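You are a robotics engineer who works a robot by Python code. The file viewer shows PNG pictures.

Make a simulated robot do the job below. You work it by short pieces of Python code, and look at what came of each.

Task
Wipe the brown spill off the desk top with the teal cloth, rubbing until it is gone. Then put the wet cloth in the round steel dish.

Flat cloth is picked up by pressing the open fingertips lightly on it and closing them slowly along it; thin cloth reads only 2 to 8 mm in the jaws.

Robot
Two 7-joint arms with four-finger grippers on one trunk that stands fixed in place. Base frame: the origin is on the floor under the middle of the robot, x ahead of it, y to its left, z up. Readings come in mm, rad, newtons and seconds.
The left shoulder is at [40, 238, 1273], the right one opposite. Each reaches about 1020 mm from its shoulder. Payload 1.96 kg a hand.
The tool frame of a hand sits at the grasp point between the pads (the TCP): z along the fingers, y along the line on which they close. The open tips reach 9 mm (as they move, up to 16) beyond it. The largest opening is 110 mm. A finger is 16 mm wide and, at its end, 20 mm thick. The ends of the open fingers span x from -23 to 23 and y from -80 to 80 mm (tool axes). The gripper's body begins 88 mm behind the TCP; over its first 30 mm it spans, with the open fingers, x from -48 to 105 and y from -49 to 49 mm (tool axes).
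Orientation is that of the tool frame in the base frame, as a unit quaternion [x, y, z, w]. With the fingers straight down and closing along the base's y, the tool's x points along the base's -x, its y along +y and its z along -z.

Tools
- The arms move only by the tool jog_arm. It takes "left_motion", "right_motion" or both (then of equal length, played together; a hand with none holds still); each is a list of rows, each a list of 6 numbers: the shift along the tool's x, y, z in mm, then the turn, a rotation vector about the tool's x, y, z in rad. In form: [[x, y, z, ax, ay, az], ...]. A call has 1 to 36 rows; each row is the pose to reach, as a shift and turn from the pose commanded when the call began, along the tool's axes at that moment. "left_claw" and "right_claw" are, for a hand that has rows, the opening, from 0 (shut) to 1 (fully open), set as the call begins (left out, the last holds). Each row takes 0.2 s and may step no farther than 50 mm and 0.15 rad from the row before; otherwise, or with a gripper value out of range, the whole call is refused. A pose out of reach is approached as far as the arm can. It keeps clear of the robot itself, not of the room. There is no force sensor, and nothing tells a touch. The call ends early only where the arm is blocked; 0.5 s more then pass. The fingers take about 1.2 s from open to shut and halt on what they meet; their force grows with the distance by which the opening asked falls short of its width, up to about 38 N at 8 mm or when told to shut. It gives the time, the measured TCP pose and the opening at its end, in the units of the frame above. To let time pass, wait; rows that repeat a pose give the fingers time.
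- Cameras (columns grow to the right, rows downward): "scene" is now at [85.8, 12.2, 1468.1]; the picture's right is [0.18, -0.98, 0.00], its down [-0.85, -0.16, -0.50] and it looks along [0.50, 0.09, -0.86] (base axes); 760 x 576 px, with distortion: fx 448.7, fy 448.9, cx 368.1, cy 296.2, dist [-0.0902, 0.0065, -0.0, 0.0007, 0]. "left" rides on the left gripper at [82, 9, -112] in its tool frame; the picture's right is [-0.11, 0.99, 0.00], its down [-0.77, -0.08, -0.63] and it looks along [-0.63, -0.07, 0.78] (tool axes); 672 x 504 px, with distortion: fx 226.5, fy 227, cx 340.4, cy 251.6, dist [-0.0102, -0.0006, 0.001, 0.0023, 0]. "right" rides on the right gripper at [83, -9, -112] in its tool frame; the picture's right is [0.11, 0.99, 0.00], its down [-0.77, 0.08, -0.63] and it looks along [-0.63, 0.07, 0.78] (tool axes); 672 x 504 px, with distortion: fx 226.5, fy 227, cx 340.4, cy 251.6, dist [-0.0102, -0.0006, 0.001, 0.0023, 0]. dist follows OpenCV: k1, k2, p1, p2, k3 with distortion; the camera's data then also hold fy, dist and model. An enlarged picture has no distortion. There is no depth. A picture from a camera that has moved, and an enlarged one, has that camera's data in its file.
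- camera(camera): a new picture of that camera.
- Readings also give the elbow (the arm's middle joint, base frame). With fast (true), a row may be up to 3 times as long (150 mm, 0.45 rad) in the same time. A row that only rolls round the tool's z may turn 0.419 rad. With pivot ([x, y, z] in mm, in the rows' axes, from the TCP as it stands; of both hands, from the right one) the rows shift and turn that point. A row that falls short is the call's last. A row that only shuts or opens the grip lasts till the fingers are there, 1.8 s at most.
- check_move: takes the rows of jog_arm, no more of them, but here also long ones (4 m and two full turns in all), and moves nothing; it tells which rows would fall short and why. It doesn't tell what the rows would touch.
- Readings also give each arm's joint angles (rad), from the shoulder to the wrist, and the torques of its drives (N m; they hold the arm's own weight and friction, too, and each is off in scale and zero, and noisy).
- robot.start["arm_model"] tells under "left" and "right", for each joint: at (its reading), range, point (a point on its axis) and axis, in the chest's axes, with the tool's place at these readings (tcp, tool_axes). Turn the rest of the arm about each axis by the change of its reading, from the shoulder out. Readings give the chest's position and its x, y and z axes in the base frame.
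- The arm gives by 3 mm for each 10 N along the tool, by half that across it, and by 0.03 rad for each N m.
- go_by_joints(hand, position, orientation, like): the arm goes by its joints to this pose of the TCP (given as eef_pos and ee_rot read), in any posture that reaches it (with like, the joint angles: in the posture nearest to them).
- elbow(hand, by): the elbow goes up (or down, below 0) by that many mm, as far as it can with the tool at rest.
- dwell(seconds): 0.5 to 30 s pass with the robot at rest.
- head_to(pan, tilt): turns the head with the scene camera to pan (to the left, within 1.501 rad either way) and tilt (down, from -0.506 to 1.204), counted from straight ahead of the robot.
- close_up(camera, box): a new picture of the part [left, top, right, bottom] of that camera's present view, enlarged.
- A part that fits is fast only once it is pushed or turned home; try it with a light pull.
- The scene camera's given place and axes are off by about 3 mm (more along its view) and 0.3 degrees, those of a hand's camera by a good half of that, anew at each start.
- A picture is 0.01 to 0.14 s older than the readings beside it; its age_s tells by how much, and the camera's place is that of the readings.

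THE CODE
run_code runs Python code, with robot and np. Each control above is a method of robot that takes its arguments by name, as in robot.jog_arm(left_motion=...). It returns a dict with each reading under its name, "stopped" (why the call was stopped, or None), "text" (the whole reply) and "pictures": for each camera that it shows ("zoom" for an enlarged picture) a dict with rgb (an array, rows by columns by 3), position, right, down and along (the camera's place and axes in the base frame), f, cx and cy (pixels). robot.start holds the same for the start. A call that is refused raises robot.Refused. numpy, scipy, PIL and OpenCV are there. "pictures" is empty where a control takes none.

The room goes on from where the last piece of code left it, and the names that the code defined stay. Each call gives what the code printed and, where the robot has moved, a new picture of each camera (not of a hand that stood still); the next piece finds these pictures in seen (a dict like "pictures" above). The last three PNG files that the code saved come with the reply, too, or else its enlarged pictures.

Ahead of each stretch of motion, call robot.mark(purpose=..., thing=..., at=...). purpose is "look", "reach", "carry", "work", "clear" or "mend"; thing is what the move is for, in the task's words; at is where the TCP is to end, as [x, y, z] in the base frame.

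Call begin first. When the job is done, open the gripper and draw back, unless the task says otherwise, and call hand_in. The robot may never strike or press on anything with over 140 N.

Request:
begin()

```text
The code runs in /workdir/runs/start0.
time_s: 0.0
left_eef_pos: [538.5, 282.9, 980.7]
left_ee_rot: [-0.046, 0.999, 0.0, 0.0]
left_gripper_width: 110.1
left_joint angles: [1.18, 0.867, -1.208, 1.941, 2.086, -2.121, 1.834]
left_joint torques: [26.45, 5.04, 11.2, 2.86, -0.11, 0.04, 0.14]
left_elbow: [332.0, 554.8, 1164.9]
right_eef_pos: [600.3, -173.8, 990.8]
right_ee_rot: [-0.045, 0.999, 0.0, 0.0]
right_gripper_width: 110.1
right_joint angles: [1.464, 0.614, -1.555, 1.724, 2.072, -1.868, 1.614]
right_joint torques: [28.58, 1.43, 8.01, 1.92, 0.02, -0.33, -0.08]
right_elbow: [417.6, -467.1, 1234.3]
chest position: [-0.5, -0.1, 1273.2]
chest axes: [[1.0, 0.0, 0.0], [0.0, 1.0, 0.0], [0.0, 0.0, 1.0]]
head pan, tilt: [0.183, 1.044]
at 0 s; pictures: scene, right, left
```

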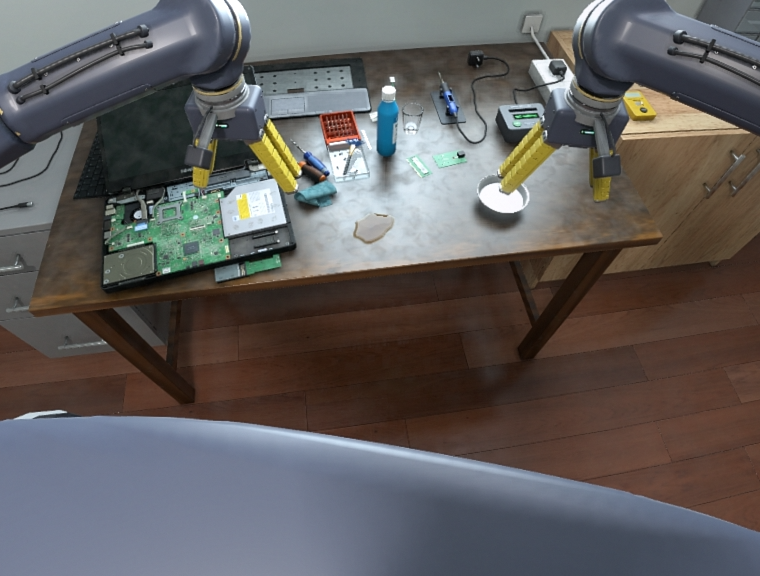

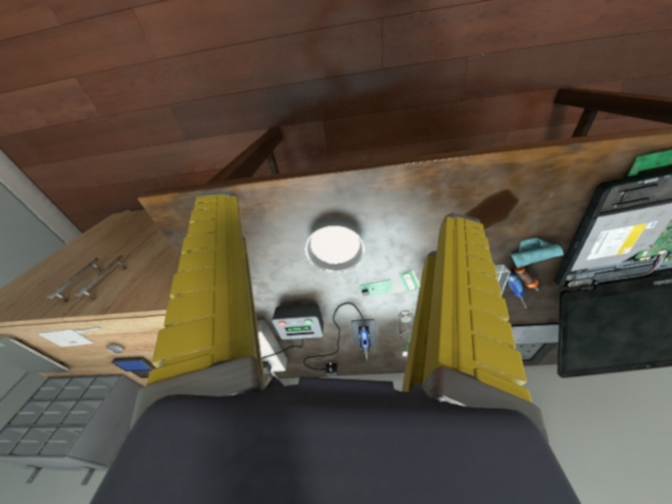

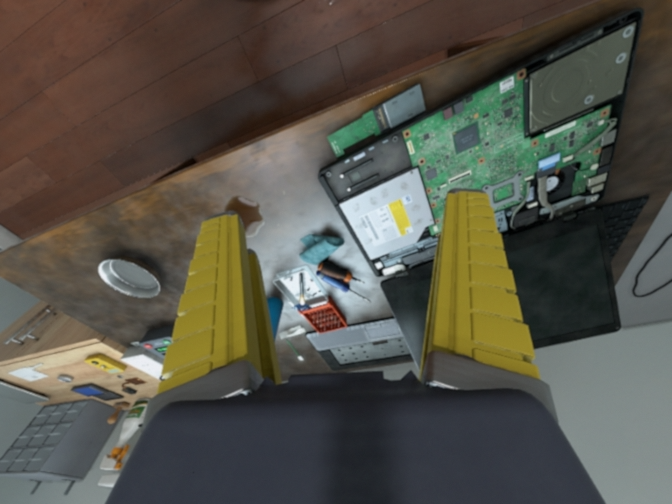

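```python
from PIL import Image
import cv2, json
S=robot.start
print(S.keys())
for k,v in S['pictures'].items():
    print(k,{a:(b if a!='rgb' else b.shape) for a,b in v.items()})
print(S['arm_model'])
z1=robot.close_up(camera='scene',box=[270,140,420,260])
print(z1['text'])
print({a:(b if a!='rgb' else b.shape) for a,b in z1['pictures']['zoom'].items()})
z2=robot.close_up(camera='left',box=[200,170,380,310])
z3=robot.close_up(camera='right',box=[440,170,600,300])
```

```text
dict_keys(['stopped', 'text', 'time_s', 'left_eef_pos', 'left_ee_rot', 'left_gripper_width', 'left_joint angles', 'left_joint torques', 'left_elbow', 'right_eef_pos', 'right_ee_rot', 'right_gripper_width', 'right_joint angles', 'right_joint torques', 'right_elbow', 'chest position', 'chest axes', 'head pan, tilt', 'pictures', 'arm_model'])
scene {'position': array([  85.8,   12.2, 1468.1]), 'right': array([ 0.1823, -0.9832,  0.    ]), 'down': array([-0.8494, -0.1575, -0.5037]), 'along': array([ 0.4953,  0.0918, -0.8639]), 'f': 448.7, 'cx': 368.1, 'cy': 296.2, 'fy': 448.9, 'dist': array([-0.0902,  0.0065, -0.    ,  0.0007,  0.    ]), 'model': 'radial', 'age_s': 0.045, 'rgb': (576, 760, 3)}
right {'position': array([ 519.5, -190.1, 1103.6]), 'right': array([-1.954e-01,  9.807e-01,  4.000e-04]), 'down': array([0.7615, 0.1514, 0.6303]), 'along': array([ 0.6181,  0.1235, -0.7763]), 'f': 226.5, 'cx': 340.4, 'cy': 251.6, 'fy': 227.0, 'dist': array([-0.0102, -0.0006,  0.001 ,  0.0023,  0.    ]), 'model': 'radial', 'age_s': 0.043, 'rgb': (504, 672, 3)}
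left {'position': array([ 456.2,  284. , 1093.1]), 'right': array([0.0134, 0.9999, 0.    ]), 'down': array([ 0.776 , -0.0104,  0.6307]), 'along': array([ 0.6307, -0.0084, -0.776 ]), 'f': 226.5, 'cx': 340.4, 'cy': 251.6, 'fy': 227.0, 'dist': array([-0.0102, -0.0006,  0.001 ,  0.0023,  0.    ]), 'model': 'radial', 'age_s': 0.034, 'rgb': (504, 672, 3)}
{'left': {'at': [1.17984, 0.86673, -1.20777, 1.94028, 2.08654, -2.12058, 1.83434], 'range': [[-1.15192, 2.96706], [-0.40143, 2.56563], [-2.56563, 2.56563], [0.03491, 2.51327], [-2.86234, 2.86234], [-2.86234, 2.86234], [-3.00197, 3.00197]], 'point': [[40.0, 161.1, 0.0], [40.0, 238.3, 0.0], [119.5, 339.5, -32.7], [331.1, 555.6, -107.3], [416.7, 479.6, -98.6], [539.2, 283.5, -65.4], [539.2, 283.5, -120.4]], 'axis': [[0.0, -1.0, 0.0], [0.381, 0.0, 0.9246], [-0.5985, -0.7622, 0.2466], [-0.1059, -0.2299, -0.9674], [-0.5243, 0.8396, -0.1421], [-0.8535, 0.1473, 0.4998], [-0.0004, 0.0003, 1.0]], 'slides': [False, False, False, False, False, False, False], 'tcp': [539.2, 283.4, -293.2], 'tool_axes': [[-0.9957, -0.0927, -0.0004], [-0.0927, 0.9957, -0.0004], [0.0004, -0.0003, -1.0]]}, 'right': {'at': [1.46451, 0.61366, -1.55456, 1.72456, 2.07188, -1.86698, 1.61443], 'range': [[-1.15192, 2.96706], [-0.40143, 2.56563], [-2.56563, 2.56563], [0.03491, 2.51327], [-2.86234, 2.86234], [-2.86234, 2.86234], [-3.00197, 3.00197]], 'point': [[40.0, -161.1, 0.0], [40.0, -238.3, 0.0], [147.9, -314.8, -11.5], [418.7, -466.1, -39.9], [496.9, -382.3, -46.3], [600.4, -173.0, -53.6], [600.4, -173.0, -108.6]], 'axis': [[0.0, -1.0, 0.0], [-0.1061, 0.0, -0.9944], [0.8129, -0.5758, -0.0867], [0.0967, -0.0133, 0.9952], [0.443, 0.896, -0.0311], [0.8582, 0.1166, -0.4998], [0.0004, 0.0, -1.0]], 'slides': [False, False, False, False, False, False, False], 'tcp': [600.5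, -173.0, -281.5], 'tool_axes': [[-0.9958, -0.0913, -0.0004], [-0.0913, 0.9958, 0.0], [0.0004, 0.0, -1.0]]}}
4.70 times; it has an f, cx and cy of its own
{'position': array([  85.8,   12.2, 1468.1]), 'right': array([ 0.1823, -0.9832,  0.    ]), 'down': array([-0.8494, -0.1575, -0.5037]), 'along': array([ 0.4953,  0.0918, -0.8639]), 'f': 2106.8, 'cx': 490.8, 'cy': 745.0, 'age_s': 0.045, 'rgb': (575, 760, 3)}
at 0 s; pictures: 002_zoom.png, 003_zoom.png, 004_zoom.png
```

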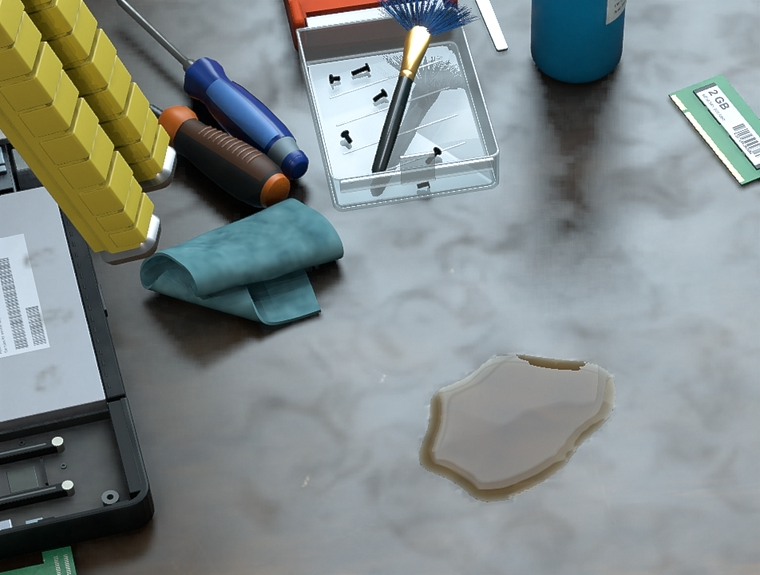

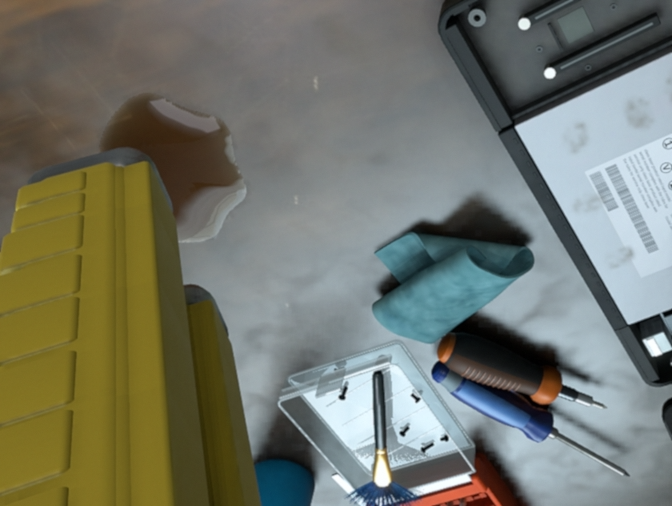

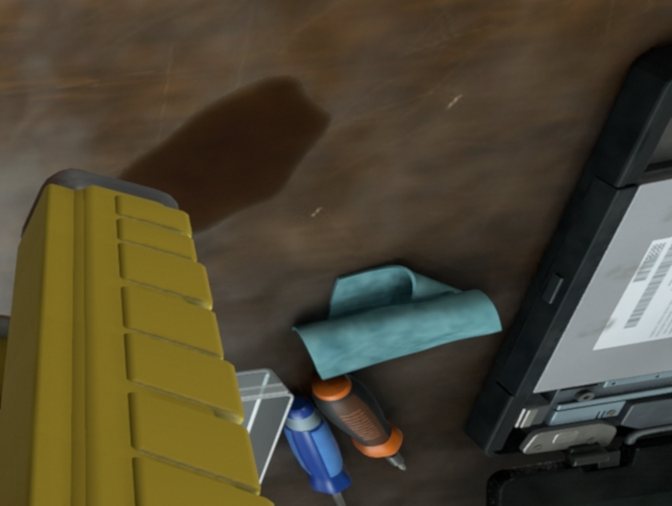

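```python
from scipy.spatial.transform import Rotation as Rot
def ray(p,u,v):
    if 'dist' in p and p.get('dist') is not None:
        K=np.array([[p['f'],0,p['cx']],[0,p.get('fy',p['f']),p['cy']],[0,0,1.]])
        x,y=cv2.undistortPoints(np.array([[[u,v]]],float),K,np.array(p['dist'],float))[0,0]
    else:
        x=(u-p['cx'])/p['f']; y=(v-p['cy'])/p['f']
    d=np.array(p['along'])+x*np.array(p['right'])+y*np.array(p['down'])
    return np.array(p['position'],float), d/np.linalg.norm(d)
def onz(p,u,v,z):
    o,d=ray(p,u,v); return o+d*(z-o[2])/d[2]
def tri(*obs):
    A=np.zeros((3,3));b=np.zeros(3);R=[]
    for p,u,v in obs:
        o,d=ray(p,u,v);M=np.eye(3)-np.outer(d,d);A+=M;b+=M@o;R.append((o,M))
    X=np.linalg.solve(A,b)
    return X.round(1),[round(float(np.linalg.norm(M@(X-o))),1) for o,M in R]
def proj(p,X):
    X=np.atleast_2d(np.array(X,float))-np.array(p['position'])
    c=np.stack([X@np.array(p['right']),X@np.array(p['down']),X@np.array(p['along'])],1)
    if p.get('dist') is not None:
        K=np.array([[p['f'],0,p['cx']],[0,p.get('fy',p['f']),p['cy']],[0,0,1.]])
        return cv2.projectPoints(c,np.zeros(3),np.zeros(3),K,np.array(p['dist'],float))[0][:,0]
    return np.stack([p['cx']+p['f']*c[:,0]/c[:,2],p['cy']+p['f']*c[:,1]/c[:,2]],1)
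A=z1['pictures']['zoom'];B=z2['pictures']['zoom'];C=z3['pictures']['zoom']
print('scratch1',tri((A,383,378),(B,296,200),(C,317,211)))
print('scratch2',tri((A,306,482),(B,316,83),(C,454,101)))
print('cloth corner low',tri((A,320,313),(B,375,252),(C,329,318)))
print('cloth corner low2',tri((A,271,324),(B,411,232),(C,335,279)))
print('cloth far corner',tri((A,292,199),(B,432,342),(C,323,379)))
print('cloth right corner',tri((A,343,255),(B,373,307),(C,294,328)))
print('cloth left',tri((A,140,272),(B,534,257),(C,500,328)))
print('laptop hole',tri((A,110,498),(B,477,17)))
z4=robot.close_up(camera='scene',box=[455,160,545,235])
z5=robot.close_up(camera='right',box=[285,205,385,285])
z6=robot.close_up(camera='left',box=[80,235,180,315])
```

```text
scratch1 (array([673.9, 169.6, 748.5]), [0.3, 0.3, 0.5])
scratch2 (array([612.3, 190.1, 748.4]), [0.5, 0.4, 0.9])
cloth corner low (array([713.2, 206. , 750.7]), [7.5, 7.2, 14.6])
cloth corner low2 (array([711.7, 225.6, 730.1]), [5.1, 6.0, 5.8])
cloth far corner (array([760.6, 230.9, 760.2]), [1.1, 0.9, 1.5])
cloth right corner (array([737.5, 200.9, 754.1]), [1.1, 1.1, 0.1])
cloth left (array([705.2, 287.8, 762.1]), [2.6, 3.9, 6.1])
laptop hole (array([577.9, 264.7, 762.8]), [0.4, 0.4])
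at 0 s; pictures: 005_zoom.png, 006_zoom.png, 007_zoom.png
```

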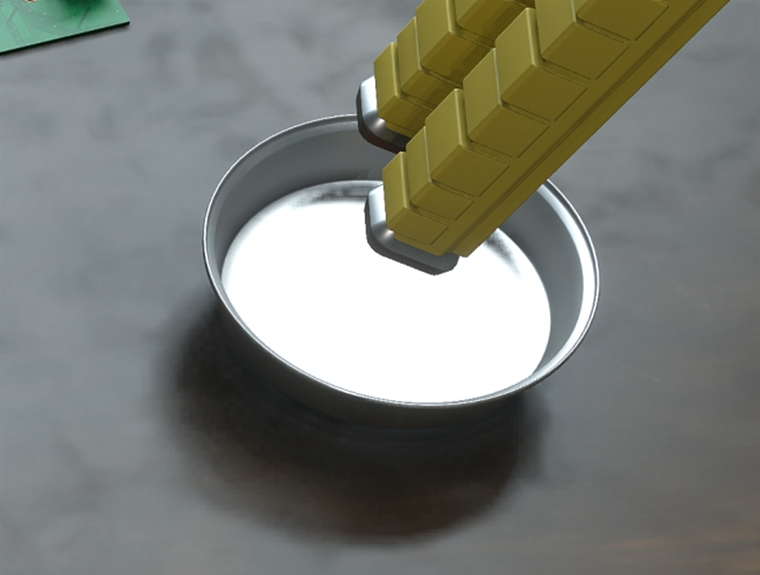

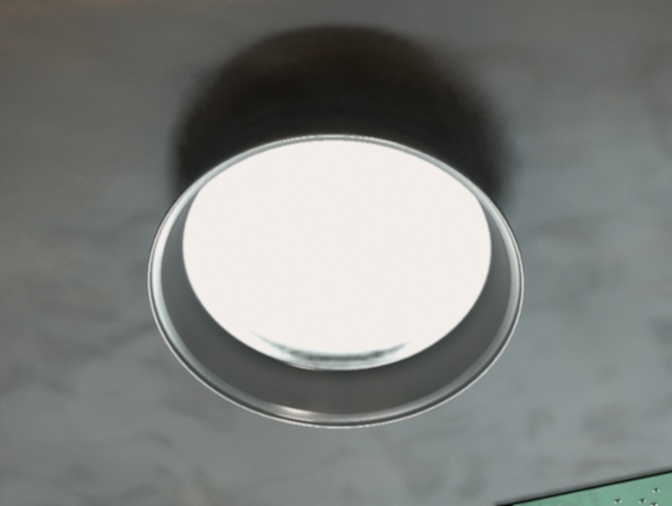

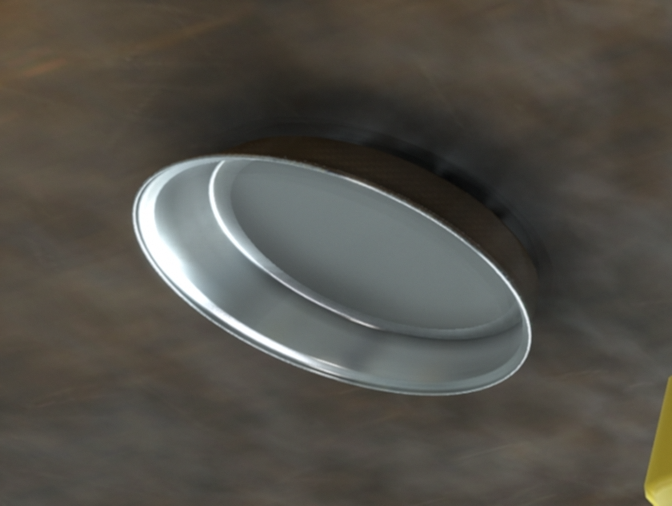

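```python
from scipy.optimize import least_squares
D1=z4['pictures']['zoom'];D2=z5['pictures']['zoom'];D3=z6['pictures']['zoom']
obs=[(D1,[(203,240),(225,174),(280,131),(340,115),(599,280),(575,352),(500,397),(420,406),(320,383),(240,322),(570,200)]),
     (D2,[(148,280),(524,282),(336,134),(336,429),(200,180),(475,180),(210,392),(470,385)]),
     (D3,[(133,212),(220,154),(531,335),(430,395),(300,368),(200,307),(400,198),(500,269)])]
def res(x):
    r=[]
    for p,pts in obs:
        for u,v in pts:
            X=onz(p,u,v,x[2]); r.append(np.hypot(X[0]-x[0],X[1]-x[1])-x[3])
    return r
f=least_squares(res,[650,-150,780,55]);print(f.x,np.round(f.fun,1))
ZT=748.5
sp=[(420,455),(432,395),(495,356),(585,361),(613,375),(612,408),(560,466),(495,502),(465,493)]
SP=np.array([onz(A,u,v,ZT) for u,v in sp]);print(SP.round(0))
def top(p,x0,x1,y0,y1,z,s=3):
    xs=np.arange(x1,x0,-1/s);ys=np.arange(y1,y0,-1/s)
    Y,X=np.meshgrid(ys,xs)
    P=np.stack([X.ravel(),Y.ravel(),np.full(X.size,z)],1)
    uv=proj(p,P).reshape(X.shape+(2,)).astype(np.float32)
    im=cv2.remap(np.ascontiguousarray(p['rgb']),uv[...,0],uv[...,1],cv2.INTER_LINEAR)
    for x in range(int(np.ceil(x0/50)*50),int(x1),50):
        r=int((x1-x)*s);cv2.line(im,(0,r),(im.shape[1],r),(255,255,0),1);cv2.putText(im,str(x),(2,r-2),0,.45,(255,255,0),1)
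    for y in range(int(np.ceil(y0/50)*50),int(y1),50):
        c=int((y1-y)*s);cv2.line(im,(c,0),(c,im.shape[0]),(255,255,0),1);cv2.putText(im,str(y),(c+2,12),0,.45,(255,255,0),1)
    return im
Image.fromarray(top(A,540,860,20,340,755)).save('t1.png')
Image.fromarray(top(B,540,860,20,340,755)).save('t2.png')
Image.fromarray(top(S['pictures']['scene'],460,960,-280,400,ZT,s=1.6)).save('t3.png')
```

```text
[ 780.13636194 -147.48083124  777.50457822   55.14088693] [ 0.8  0.1 -0.4 -1.1 -1.8 -0.3  0.3  0.7  1.3  0.5 -1.6  0.6 -1.1 -0.4
  0.8 -0.2 -0.1  1.8 -0.7  0.1  0.  -0.5  0.8  1.8 -1.  -0.3 -0.1]
[[635. 145. 748.]
 [668. 146. 749.]
 [695. 123. 748.]
 [699.  84. 749.]
 [694.  70. 748.]
 [675.  68. 749.]
 [640.  85. 748.]
 [616. 109. 748.]
 [618. 122. 748.]]
at 0 s; pictures: t1.png, t2.png, t3.png
```

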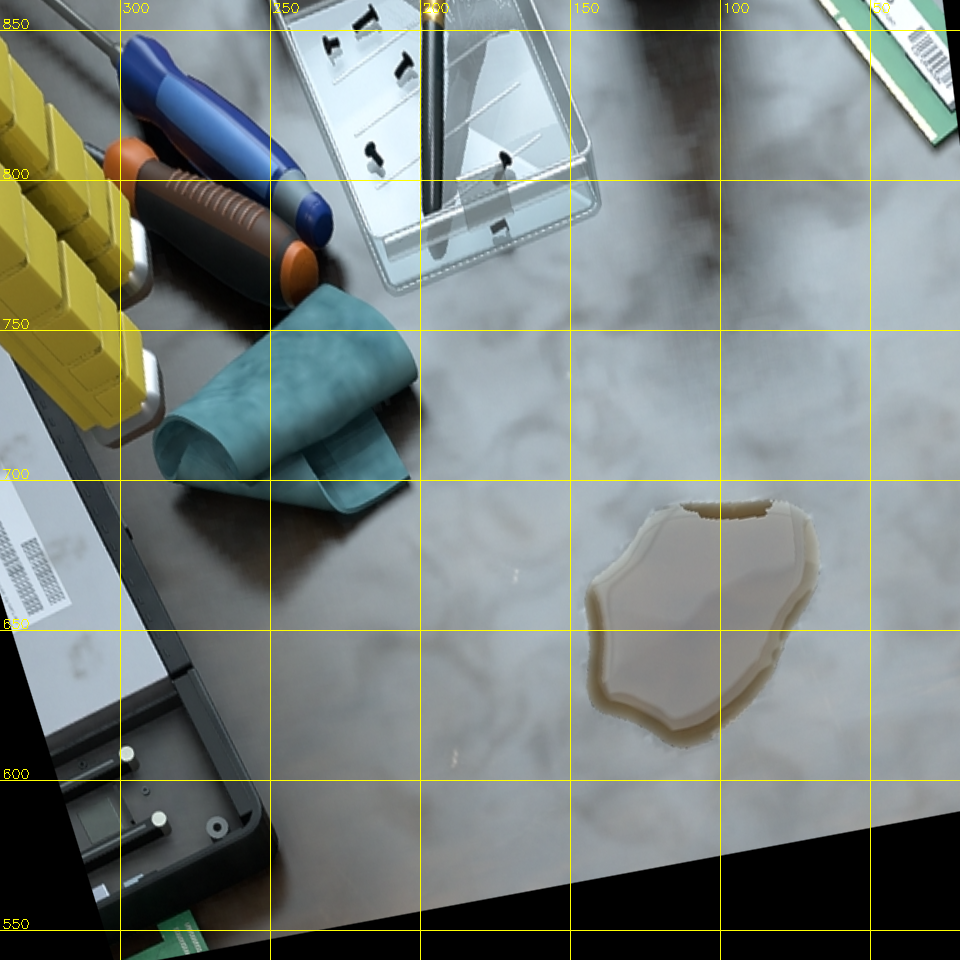

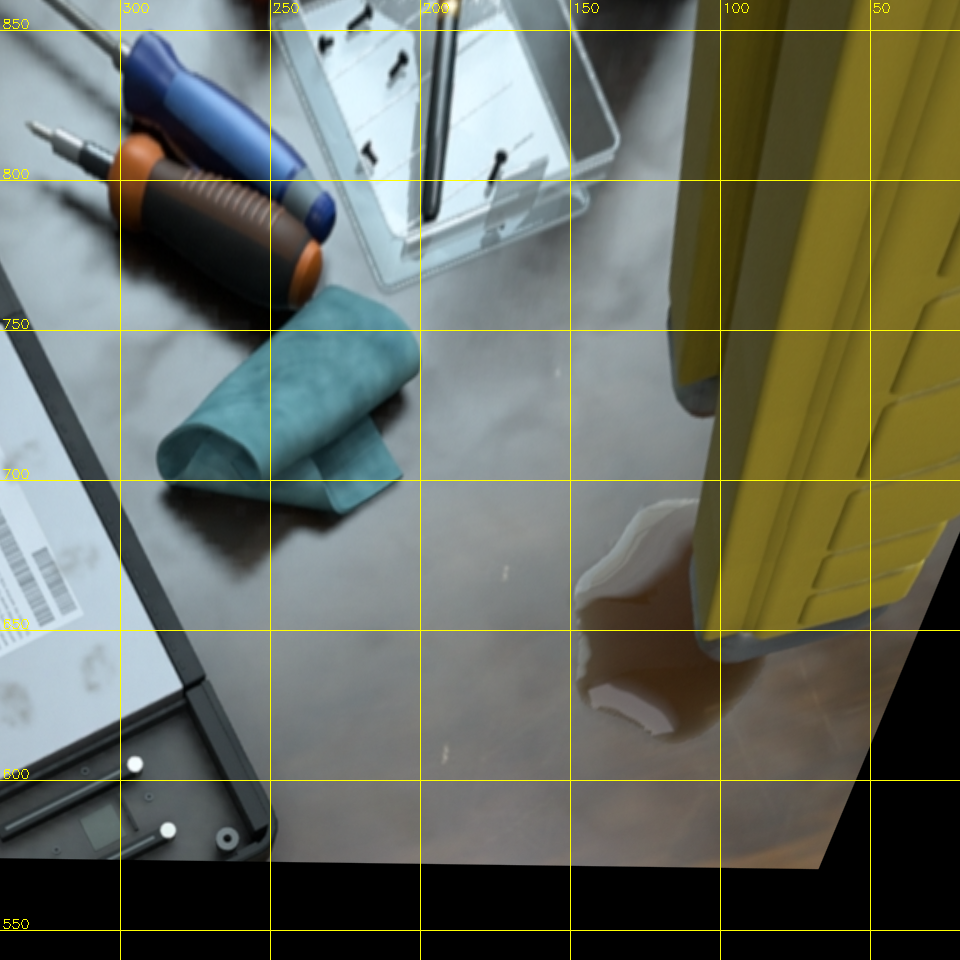

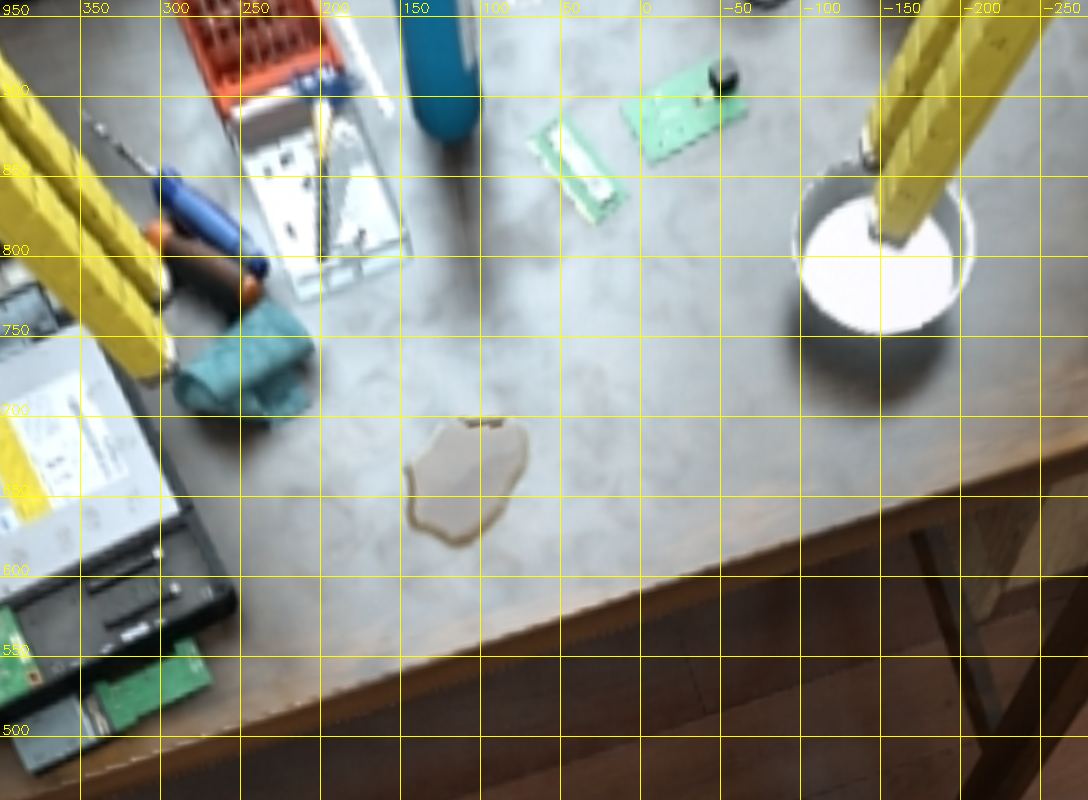

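```python
a=robot.close_up(camera='scene',box=[285,160,355,215])['pictures']['zoom']
b=robot.close_up(camera='left',box=[285,220,365,280])['pictures']['zoom']
c=robot.close_up(camera='right',box=[500,228,580,288])['pictures']['zoom']
```

```text
at 0 s; pictures: 008_zoom.png, 009_zoom.png, 010_zoom.png
```

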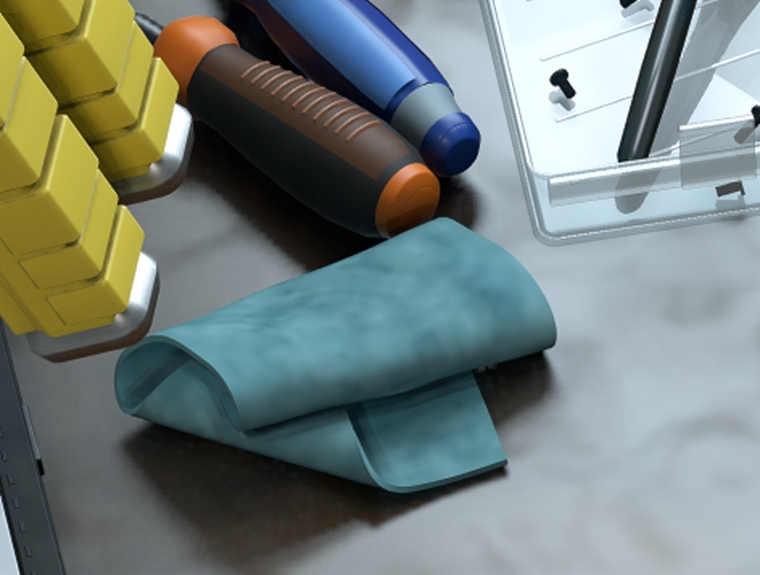

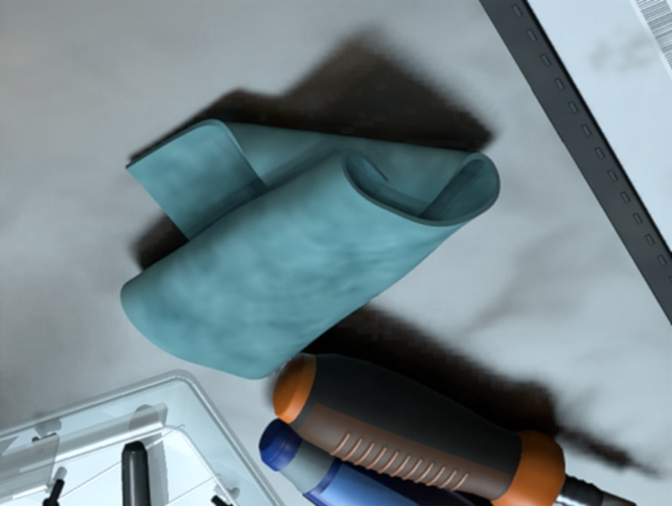

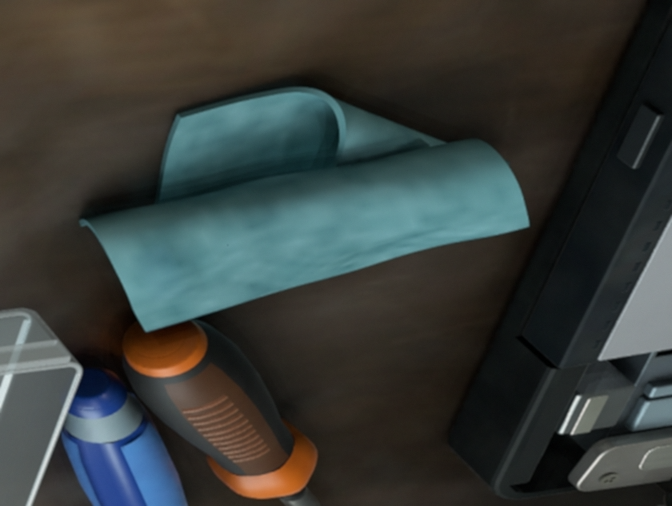

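```python
print('flap corner',tri((a,506,463),(b,127,165),(c,178,115)))
print('flap bend',tri((a,392,491),(b,215,120),(c,305,88)))
print('far corner',tri((a,443,217),(b,258,379),(c,146,331)))
print('right corner',tri((a,556,343),(b,122,292),(c,81,221)))
print('left top',tri((a,160,337),(b,440,226),(c,528,227)))
print('left near',tri((a,238,428),(b,346,155),(c,478,141)))
print('left low',tri((a,130,412),(b,484,153)))
print('orange end',tri((a,408,198),(b,290,390),(c,165,350)))
print('blue end',tri((a,452,143),(b,272,443),(c,92,385)))
print('box corner',tri((a,545,243),(b,182,372)))
print('laptop btn',tri((a,38,460),(c,640,137)))
# bottle
Sc=S['pictures']['scene']
print('bottle base',onz(A,577,82,ZT),onz(A,531,50,ZT),onz(A,622,50,ZT))
Image.fromarray(top(a,660,830,170,330,760,s=5)).save('t1.png')
Image.fromarray(top(b,660,830,170,330,760,s=5)).save('t2.png')
Image.fromarray(top(c,660,830,170,330,760,s=5)).save('t3.png')
```

```text
flap corner (array([705.9, 205. , 749.6]), [0.5, 0.6, 1.1])
flap bend (array([692.4, 226.1, 751.7]), [0.6, 0.5, 1.0])
far corner (array([760.5, 230.6, 760.9]), [0.8, 0.4, 1.1])
right corner (array([737.6, 200.6, 753.5]), [1.2, 1.0, 0.2])
left top (array([703.9, 275.1, 775.7]), [1.1, 0.7, 1.6])
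left near (array([689.7, 255.7, 768. ]), [0.9, 0.1, 0.8])
left low (array([703.3, 284.6, 750.1]), [0.6, 0.6])
orange end (array([764. , 238.4, 761.7]), [0.8, 0.9, 1.7])
blue end (array([782. , 232.7, 759.8]), [0.6, 0.4, 0.3])
box corner (array([767.9, 210.5, 749. ]), [0.3, 0.3])
laptop btn (array([682.4, 296.8, 761.6]), [3.2, 3.2])
bottle base [871.37601973 115.37442957 748.5       ] [889.19046521 141.11284012 748.5       ] [897.31136111  97.31434948 748.5       ]
at 0 s; pictures: t1.png, t2.png, t3.png
```

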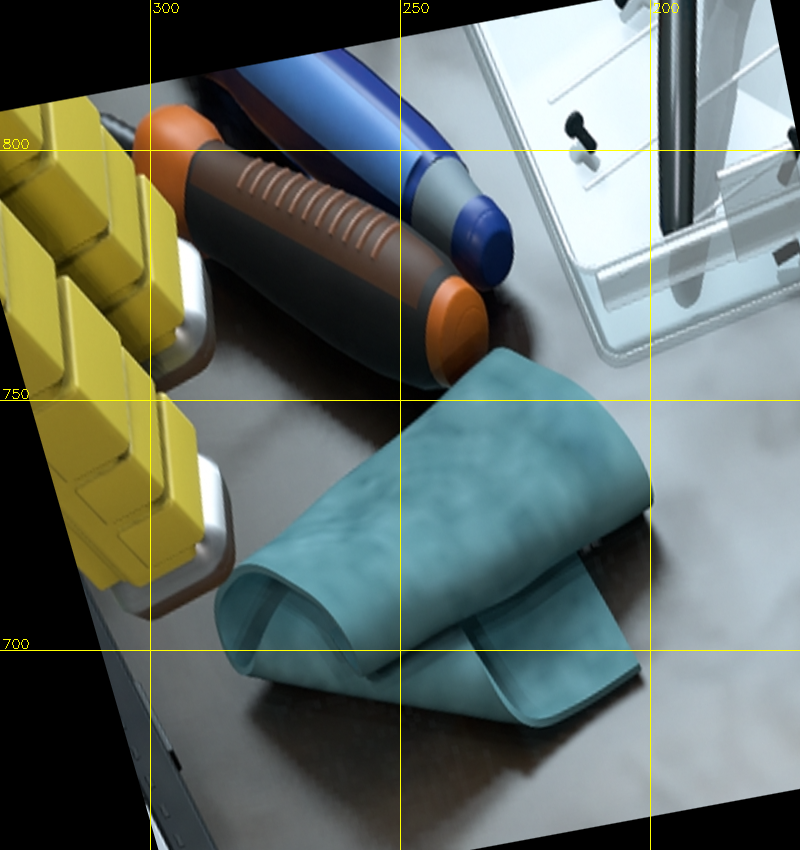

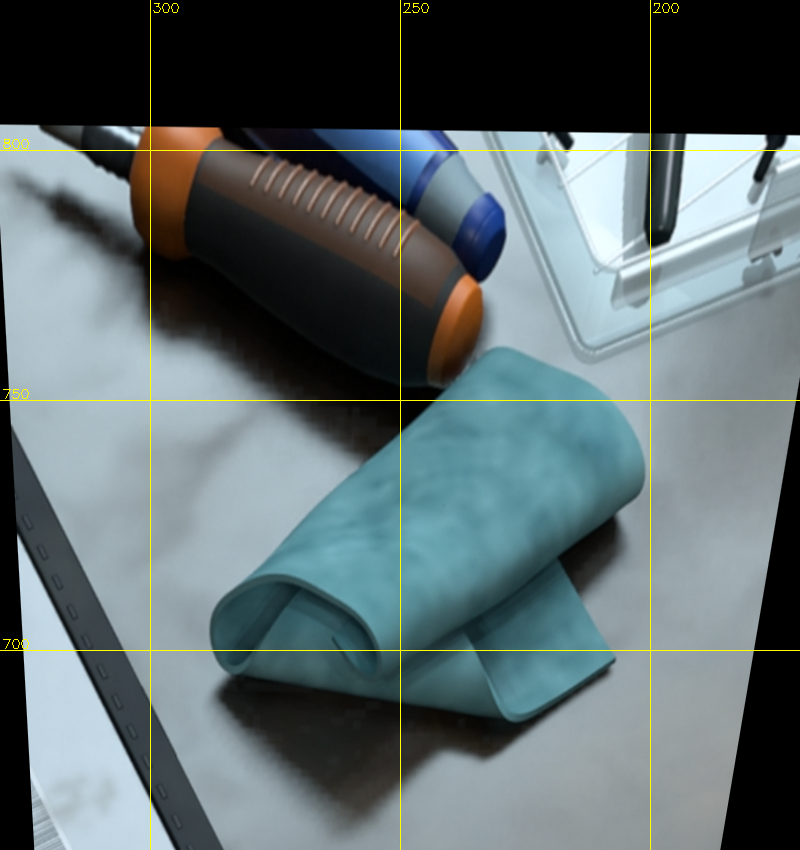

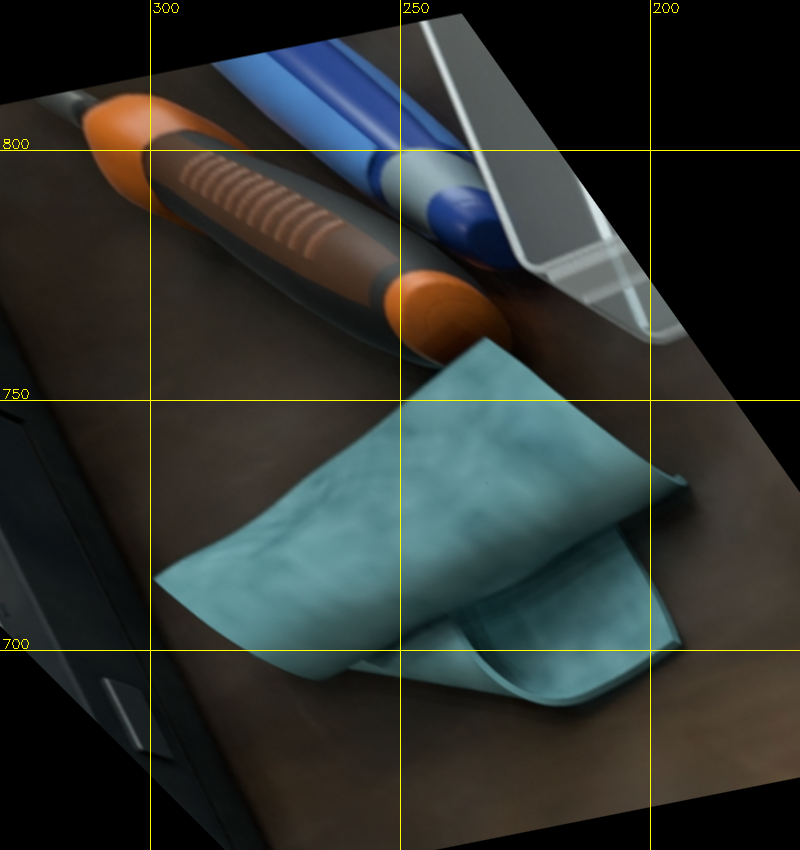

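```python
L=S['pictures']['left'];Rr=S['pictures']['right']
print('lid top-left',tri((Sc,97,103),(L,620,329)))
print('lid hinge right',tri((L,381,281),(Rr,560,293)))
for z in (760,800,850,900): print(z,onz(Rr,558,376,z).round(0),onz(L,620,329,z).round(0),onz(L,600,208,z).round(0))
cmd={'left':(np.array(S['left_eef_pos'],float),Rot.from_quat(S['left_ee_rot'])),'right':(np.array(S['right_eef_pos'],float),Rot.from_quat(S['right_ee_rot']))}
def Rdown(yhead_deg,tilt_deg=0,tilt_head_deg=0):
    h=np.radians(yhead_deg);y=np.array([np.cos(h),np.sin(h),0]);z=np.array([0,0,-1.]);x=np.cross(y,z)
    R=Rot.from_matrix(np.stack([x,y,z],1))
    t=np.radians(tilt_head_deg);d=np.array([np.cos(t),np.sin(t),0])
    return Rot.from_rotvec(np.cross(z,d)*np.radians(tilt_deg))*R
def torows(hand,poses):
    p0,R0=cmd[hand]
    return [list(map(float,np.r_[R0.inv().apply(np.array(p)-p0),(R0.inv()*R).as_rotvec()])) for p,R in poses]
Rg=Rdown(43)
for tilt,th,yh in [(30,-28,43),(35,-28,43),(35,-45,43),(35,-28,62)]:
    poses=[([711,257,850],Rg),([711,257,768],Rg),([711,257,820],Rg),([657,107,800],Rg),([657,107,768],Rg),([657,107,850],Rg),([775,-140,850],Rdown(yh,tilt,th)),([775,-140,790],Rdown(yh,tilt,th))]
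    r=robot.check_move(left_motion=torows('left',poses));print(tilt,th,yh,r['text'])
z7=robot.close_up(camera='scene',box=[170,80,330,210])
z8=robot.close_up(camera='right',box=[530,270,672,390])
```

```text
lid top-left (array([790.8, 738.9, 886. ]), [2.3, 2.3])
lid hinge right (array([801.6, 363.5, 770.2]), [3.0, 3.0])
760 [1200.  735.  760.] [1000. 1019.  760.] [639. 709. 760.]
800 [1121.  627.  800.] [935. 931. 800.] [617. 658. 800.]
850 [1022.  493.  850.] [853. 820. 850.] [590. 594. 850.]
900 [923. 358. 900.] [772. 710. 900.] [562. 531. 900.]
30 -28 43 every row is in reach
35 -28 43 every row is in reach
35 -45 43 every row is in reach
35 -28 62 every row is in reach
at 0 s; pictures: scene, 015_zoom.png, 016_zoom.png
```

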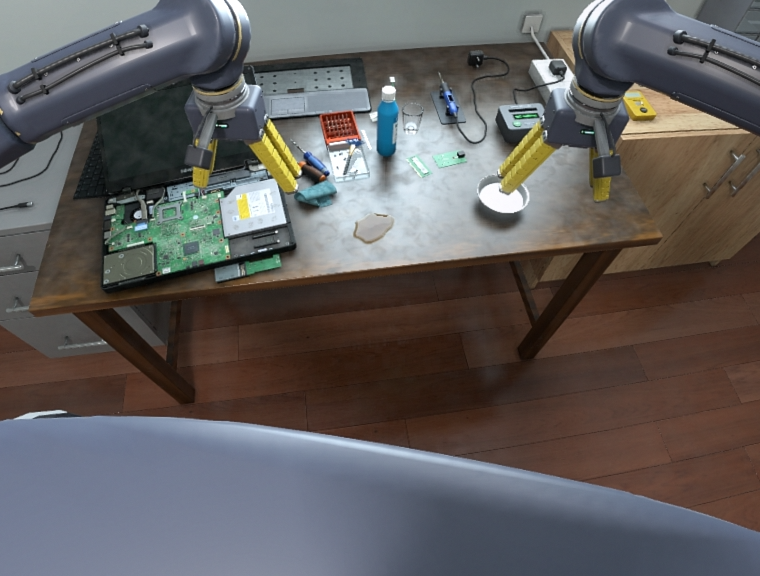

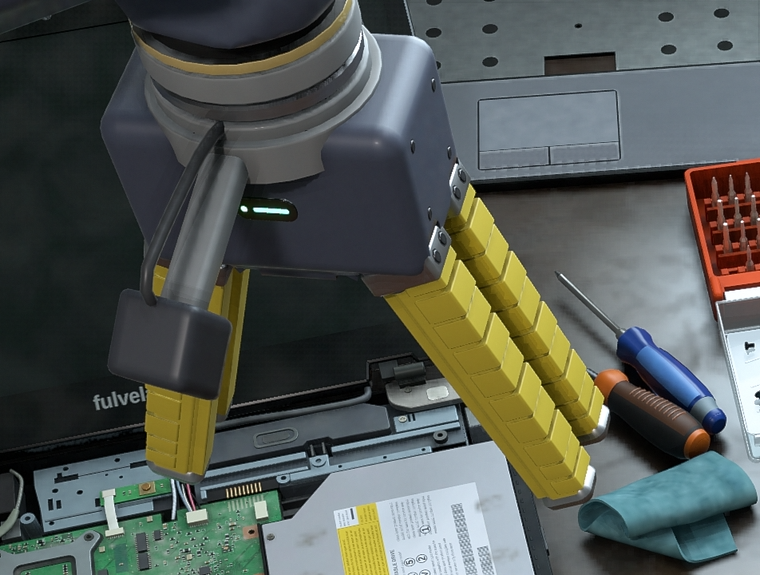

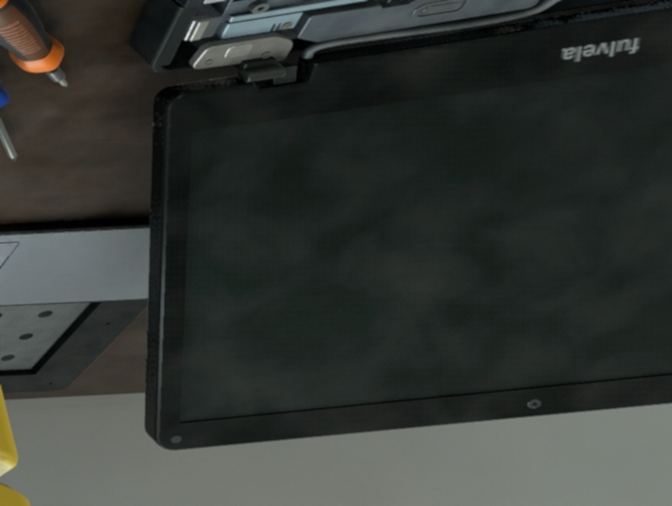

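```python
from scipy.spatial.transform import Slerp
def go(hand,poses,claw=None,**kw):
    rows=torows(hand,poses)
    args={hand+'_motion':rows}
    if claw is not None: args[hand+'_claw']=claw
    r=robot.jog_arm(**args,**kw)
    if r['stopped'] is None: cmd[hand]=(np.array(poses[-1][0],float),poses[-1][1])
    p=np.array(r[hand+'_eef_pos']);R=Rot.from_quat(r[hand+'_ee_rot'])
    print('stopped',r['stopped'],'t',r['time_s'],'pos',p,'err',(p-poses[-1][0]).round(1),'roterr',(R*poses[-1][1].inv()).as_rotvec().round(3),'w',r[hand+'_gripper_width'])
    print('  q',r[hand+'_joint angles'],'tau',r[hand+'_joint torques'],'elbow',r[hand+'_elbow'])
    return r
def ease(n): 
    t=np.arange(1,n+1)/n; return 0.5*t+0.5*(3*t**2-2*t**3)
def bez(P,t):
    P=[np.array(p,float) for p in P]
    while len(P)>1: P=[(1-t)*P[i]+t*P[i+1] for i in range(len(P)-1)]
    return P[0]
def curve(P,R0,R1,n):
    sl=Slerp([0,1],Rot.concatenate([R0,R1]))
    return [(bez(P,s),sl(min(s,1))) for s in ease(n)]
p0,R0=cmd['left']
tgt=[711,257,822]
poses=curve([p0,[700,259,930],tgt],R0,Rg,9)
print(robot.check_move(left_motion=torows('left',poses))['text'])
robot.mark(purpose='reach',thing='teal cloth',at=tgt)
r=go('left',poses,claw=0.55)
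y1=robot.close_up(camera='left',box=[220,130,460,330])['pictures']['zoom']
y2=robot.close_up(camera='scene',box=[255,120,375,220])['pictures']['zoom']
y3=robot.close_up(camera='right',box=[490,200,610,300])['pictures']['zoom']
```

```text
every row is in reach
stopped None t 2.3 pos [711.3 259.5 820.6] err [ 0.3  2.5 -1.4] roterr [-0.004  0.006  0.001] w 61.6
  q [0.993, 0.431, -0.983, 1.084, 1.599, -1.93, 0.3] tau [33.19, 4.25, 8.0, 6.05, -0.16, 0.1, 0.18] elbow [394.3, 396.7, 1063.6]
at 2 s; pictures: scene, left, 020_zoom.png, 021_zoom.png, 022_zoom.png
```

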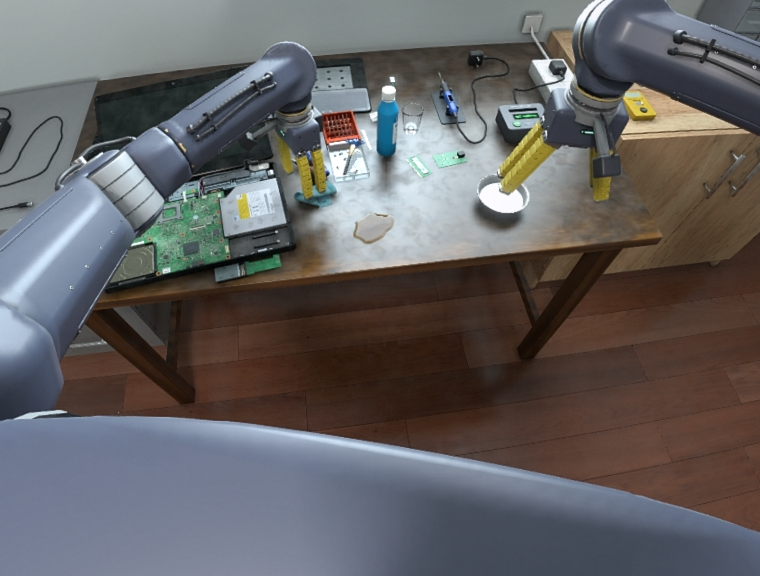

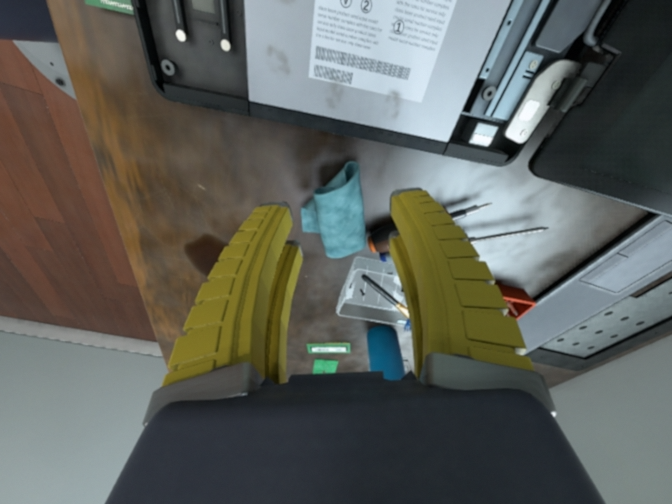

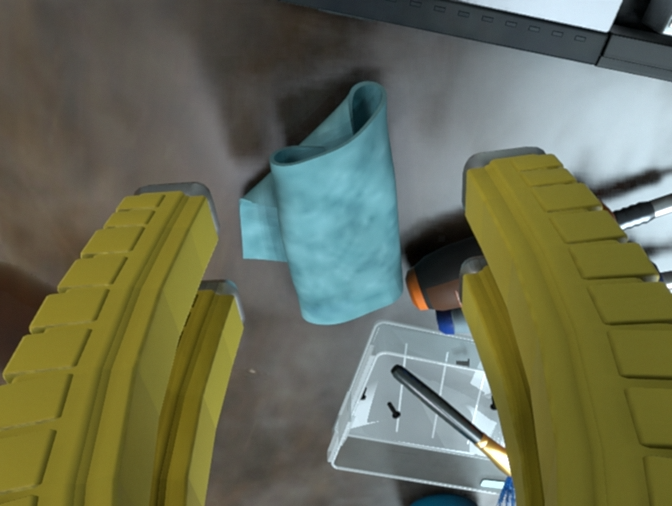

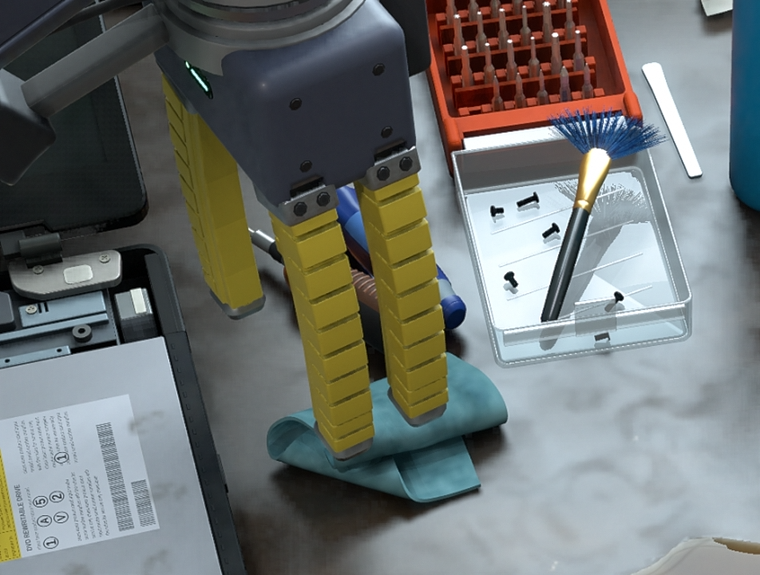

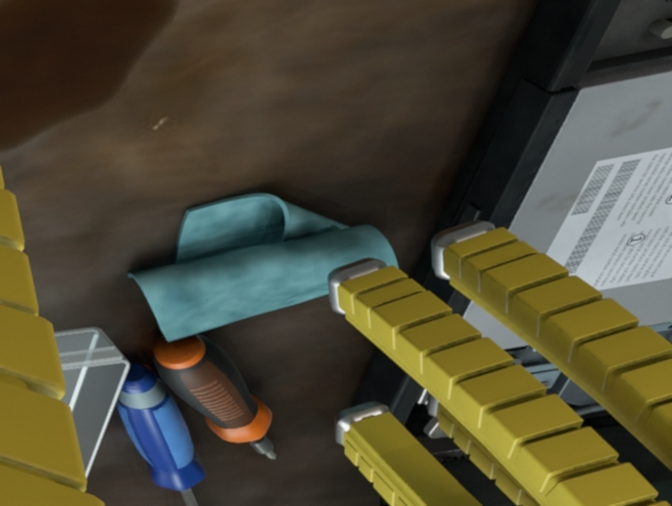

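```python
P=np.array(r['left_eef_pos']);Rm=Rot.from_quat(r['left_ee_rot'])
def tool(X): return Rm.inv().apply(np.array(X)-P).round(1)
for n,o in {'near finger +x, outer corner +x':((y2,338,459),(y3,480,222),(y1,137,188)),
            'near finger +x, outer corner -x':((y2,372,441),(y3,433,238)),
            'near finger -x, outer corner -x':((y2,446,412),(y3,331,272)),
            'far finger +x, inner corner +x':((y2,235,318),(y1,468,158)),
            'flap corner':((a,506,463),(b,127,165),(y1,243,259)),
            'flap bend':((a,392,491),(b,215,120),(y1,241,199)),
            'left low':((a,130,412),(b,484,153),(y1,368,82)),
            'far corner':((a,443,217),(b,258,379),(y1,402,290)),
            }.items():
    X,e=tri(*o);print(n,X,e,tool(X))
def foot(p,c,R,op,z,th=21):
    im=np.ascontiguousarray(p['rgb']).copy()
    for sx in(-1,1):
        for sy in(-1,1):
            pts=[R.apply([sx*x,sy*y,0])+[c[0],c[1],z] for x,y in[(7,op/2),(23,op/2),(23,op/2+th),(7,op/2+th)]]
            cv2.polylines(im,[proj(p,pts).astype(np.int32)],True,(255,0,0),1)
    return im
Image.fromarray(foot(b,[709,256],Rg,61,760)).save('t1.png')
Image.fromarray(foot(y1,[709,256],Rg,61,755)).save('t2.png')
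Image.fromarray(foot(c,[709,256],Rg,61,760)).save('t3.png')
```

```text
near finger +x, outer corner +x [662.3 242.3 804.2] [0.8, 1.2, 0.5] [ 20.9 -47.4  16.8]
near finger +x, outer corner -x [671.8 232.4 804.5] [0.3, 0.3] [  7.2 -47.2  16.4]
near finger -x, outer corner -x [690.8 210.1 804.4] [0.8, 0.8] [-22.1 -48.6  16.5]
far finger +x, inner corner +x [722.5 297.2 802.4] [0.0, 0.0] [19.9 34.1 18. ]
flap corner [706.1 204.6 749.4] [0.6, 0.7, 1.3] [-36.6 -40.8  71.4]
flap bend [692.9 225.9 750.3] [0.0, 0.1, 0.1] [-12.1 -35.9  70.5]
left low [703.7 284.8 749.7] [0.6, 0.6, 0.1] [23.6 12.2 70.8]
far corner [763.8 231.2 755.8] [0.6, 1.3, 1.5] [-56.6  19.5  64.6]
at 2 s; pictures: t1.png, t2.png, t3.png
```

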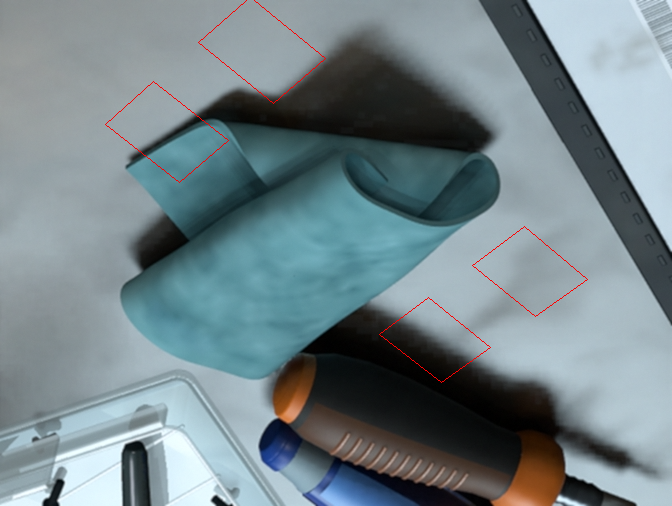

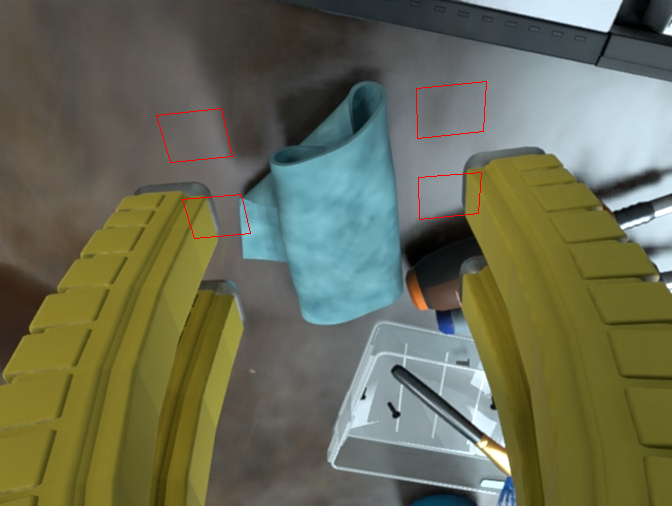

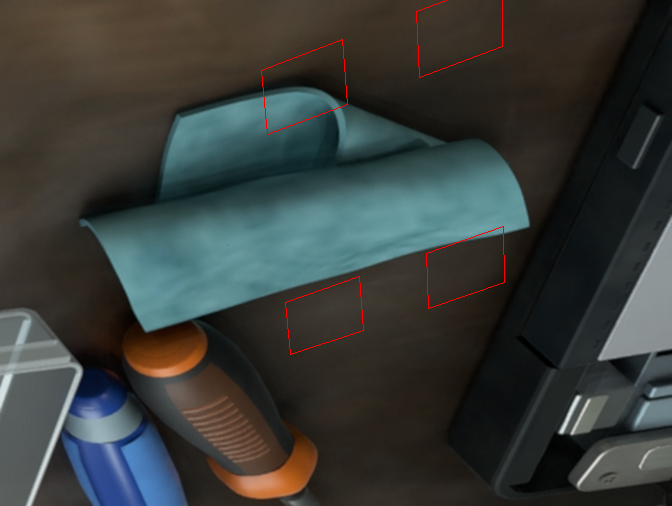

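```python
cmd['left']=(P.copy(),Rm)
tgt=[709.5,252.5,769]
robot.mark(purpose='reach',thing='teal cloth',at=tgt)
r=go('left',curve([P,[709.5,252.5,800],tgt],Rm,Rg,5))
r=go('left',[cmd['left']]*2,claw=0.38)
r=go('left',[cmd['left']]*2,claw=0.22)
y1=robot.close_up(camera='left',box=[240,130,440,300])['pictures']['zoom']
y2=robot.close_up(camera='scene',box=[275,145,365,220])['pictures']['zoom']
y3=robot.close_up(camera='right',box=[495,220,585,290])['pictures']['zoom']
```

```text
stopped None t 3.8 pos [712.  251.4 770.2] err [ 2.5 -1.1  1.2] roterr [-0.002 -0.006  0.004] w 61.6
  q [0.948, 0.386, -0.986, 0.995, 1.491, -1.803, 0.208] tau [32.77, 3.45, 7.86, 6.3, -0.16, 0.08, 0.2] elbow [393.8, 377.8, 1043.3]
stopped None t 4.7 pos [712.1 251.4 770.2] err [ 2.6 -1.1  1.2] roterr [ 0.007 -0.005  0.002] w 42.2
  q [0.949, 0.382, -0.99, 0.993, 1.487, -1.808, 0.213] tau [32.98, 2.69, 8.12, 6.24, -0.06, 0.08, 0.17] elbow [394.1, 379.3, 1043.3]
stopped None t 5.9 pos [712.1 251.3 770.3] err [ 2.6 -1.2  1.3] roterr [ 0.007 -0.005  0.002] w 25.4
  q [0.949, 0.382, -0.99, 0.993, 1.487, -1.808, 0.213] tau [33.21, 3.24, 7.6, 6.24, -0.11, 0.08, 0.19] elbow [394.1, 379.3, 1043.3]
at 6 s; pictures: scene, left, 027_zoom.png, 028_zoom.png, 029_zoom.png
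```

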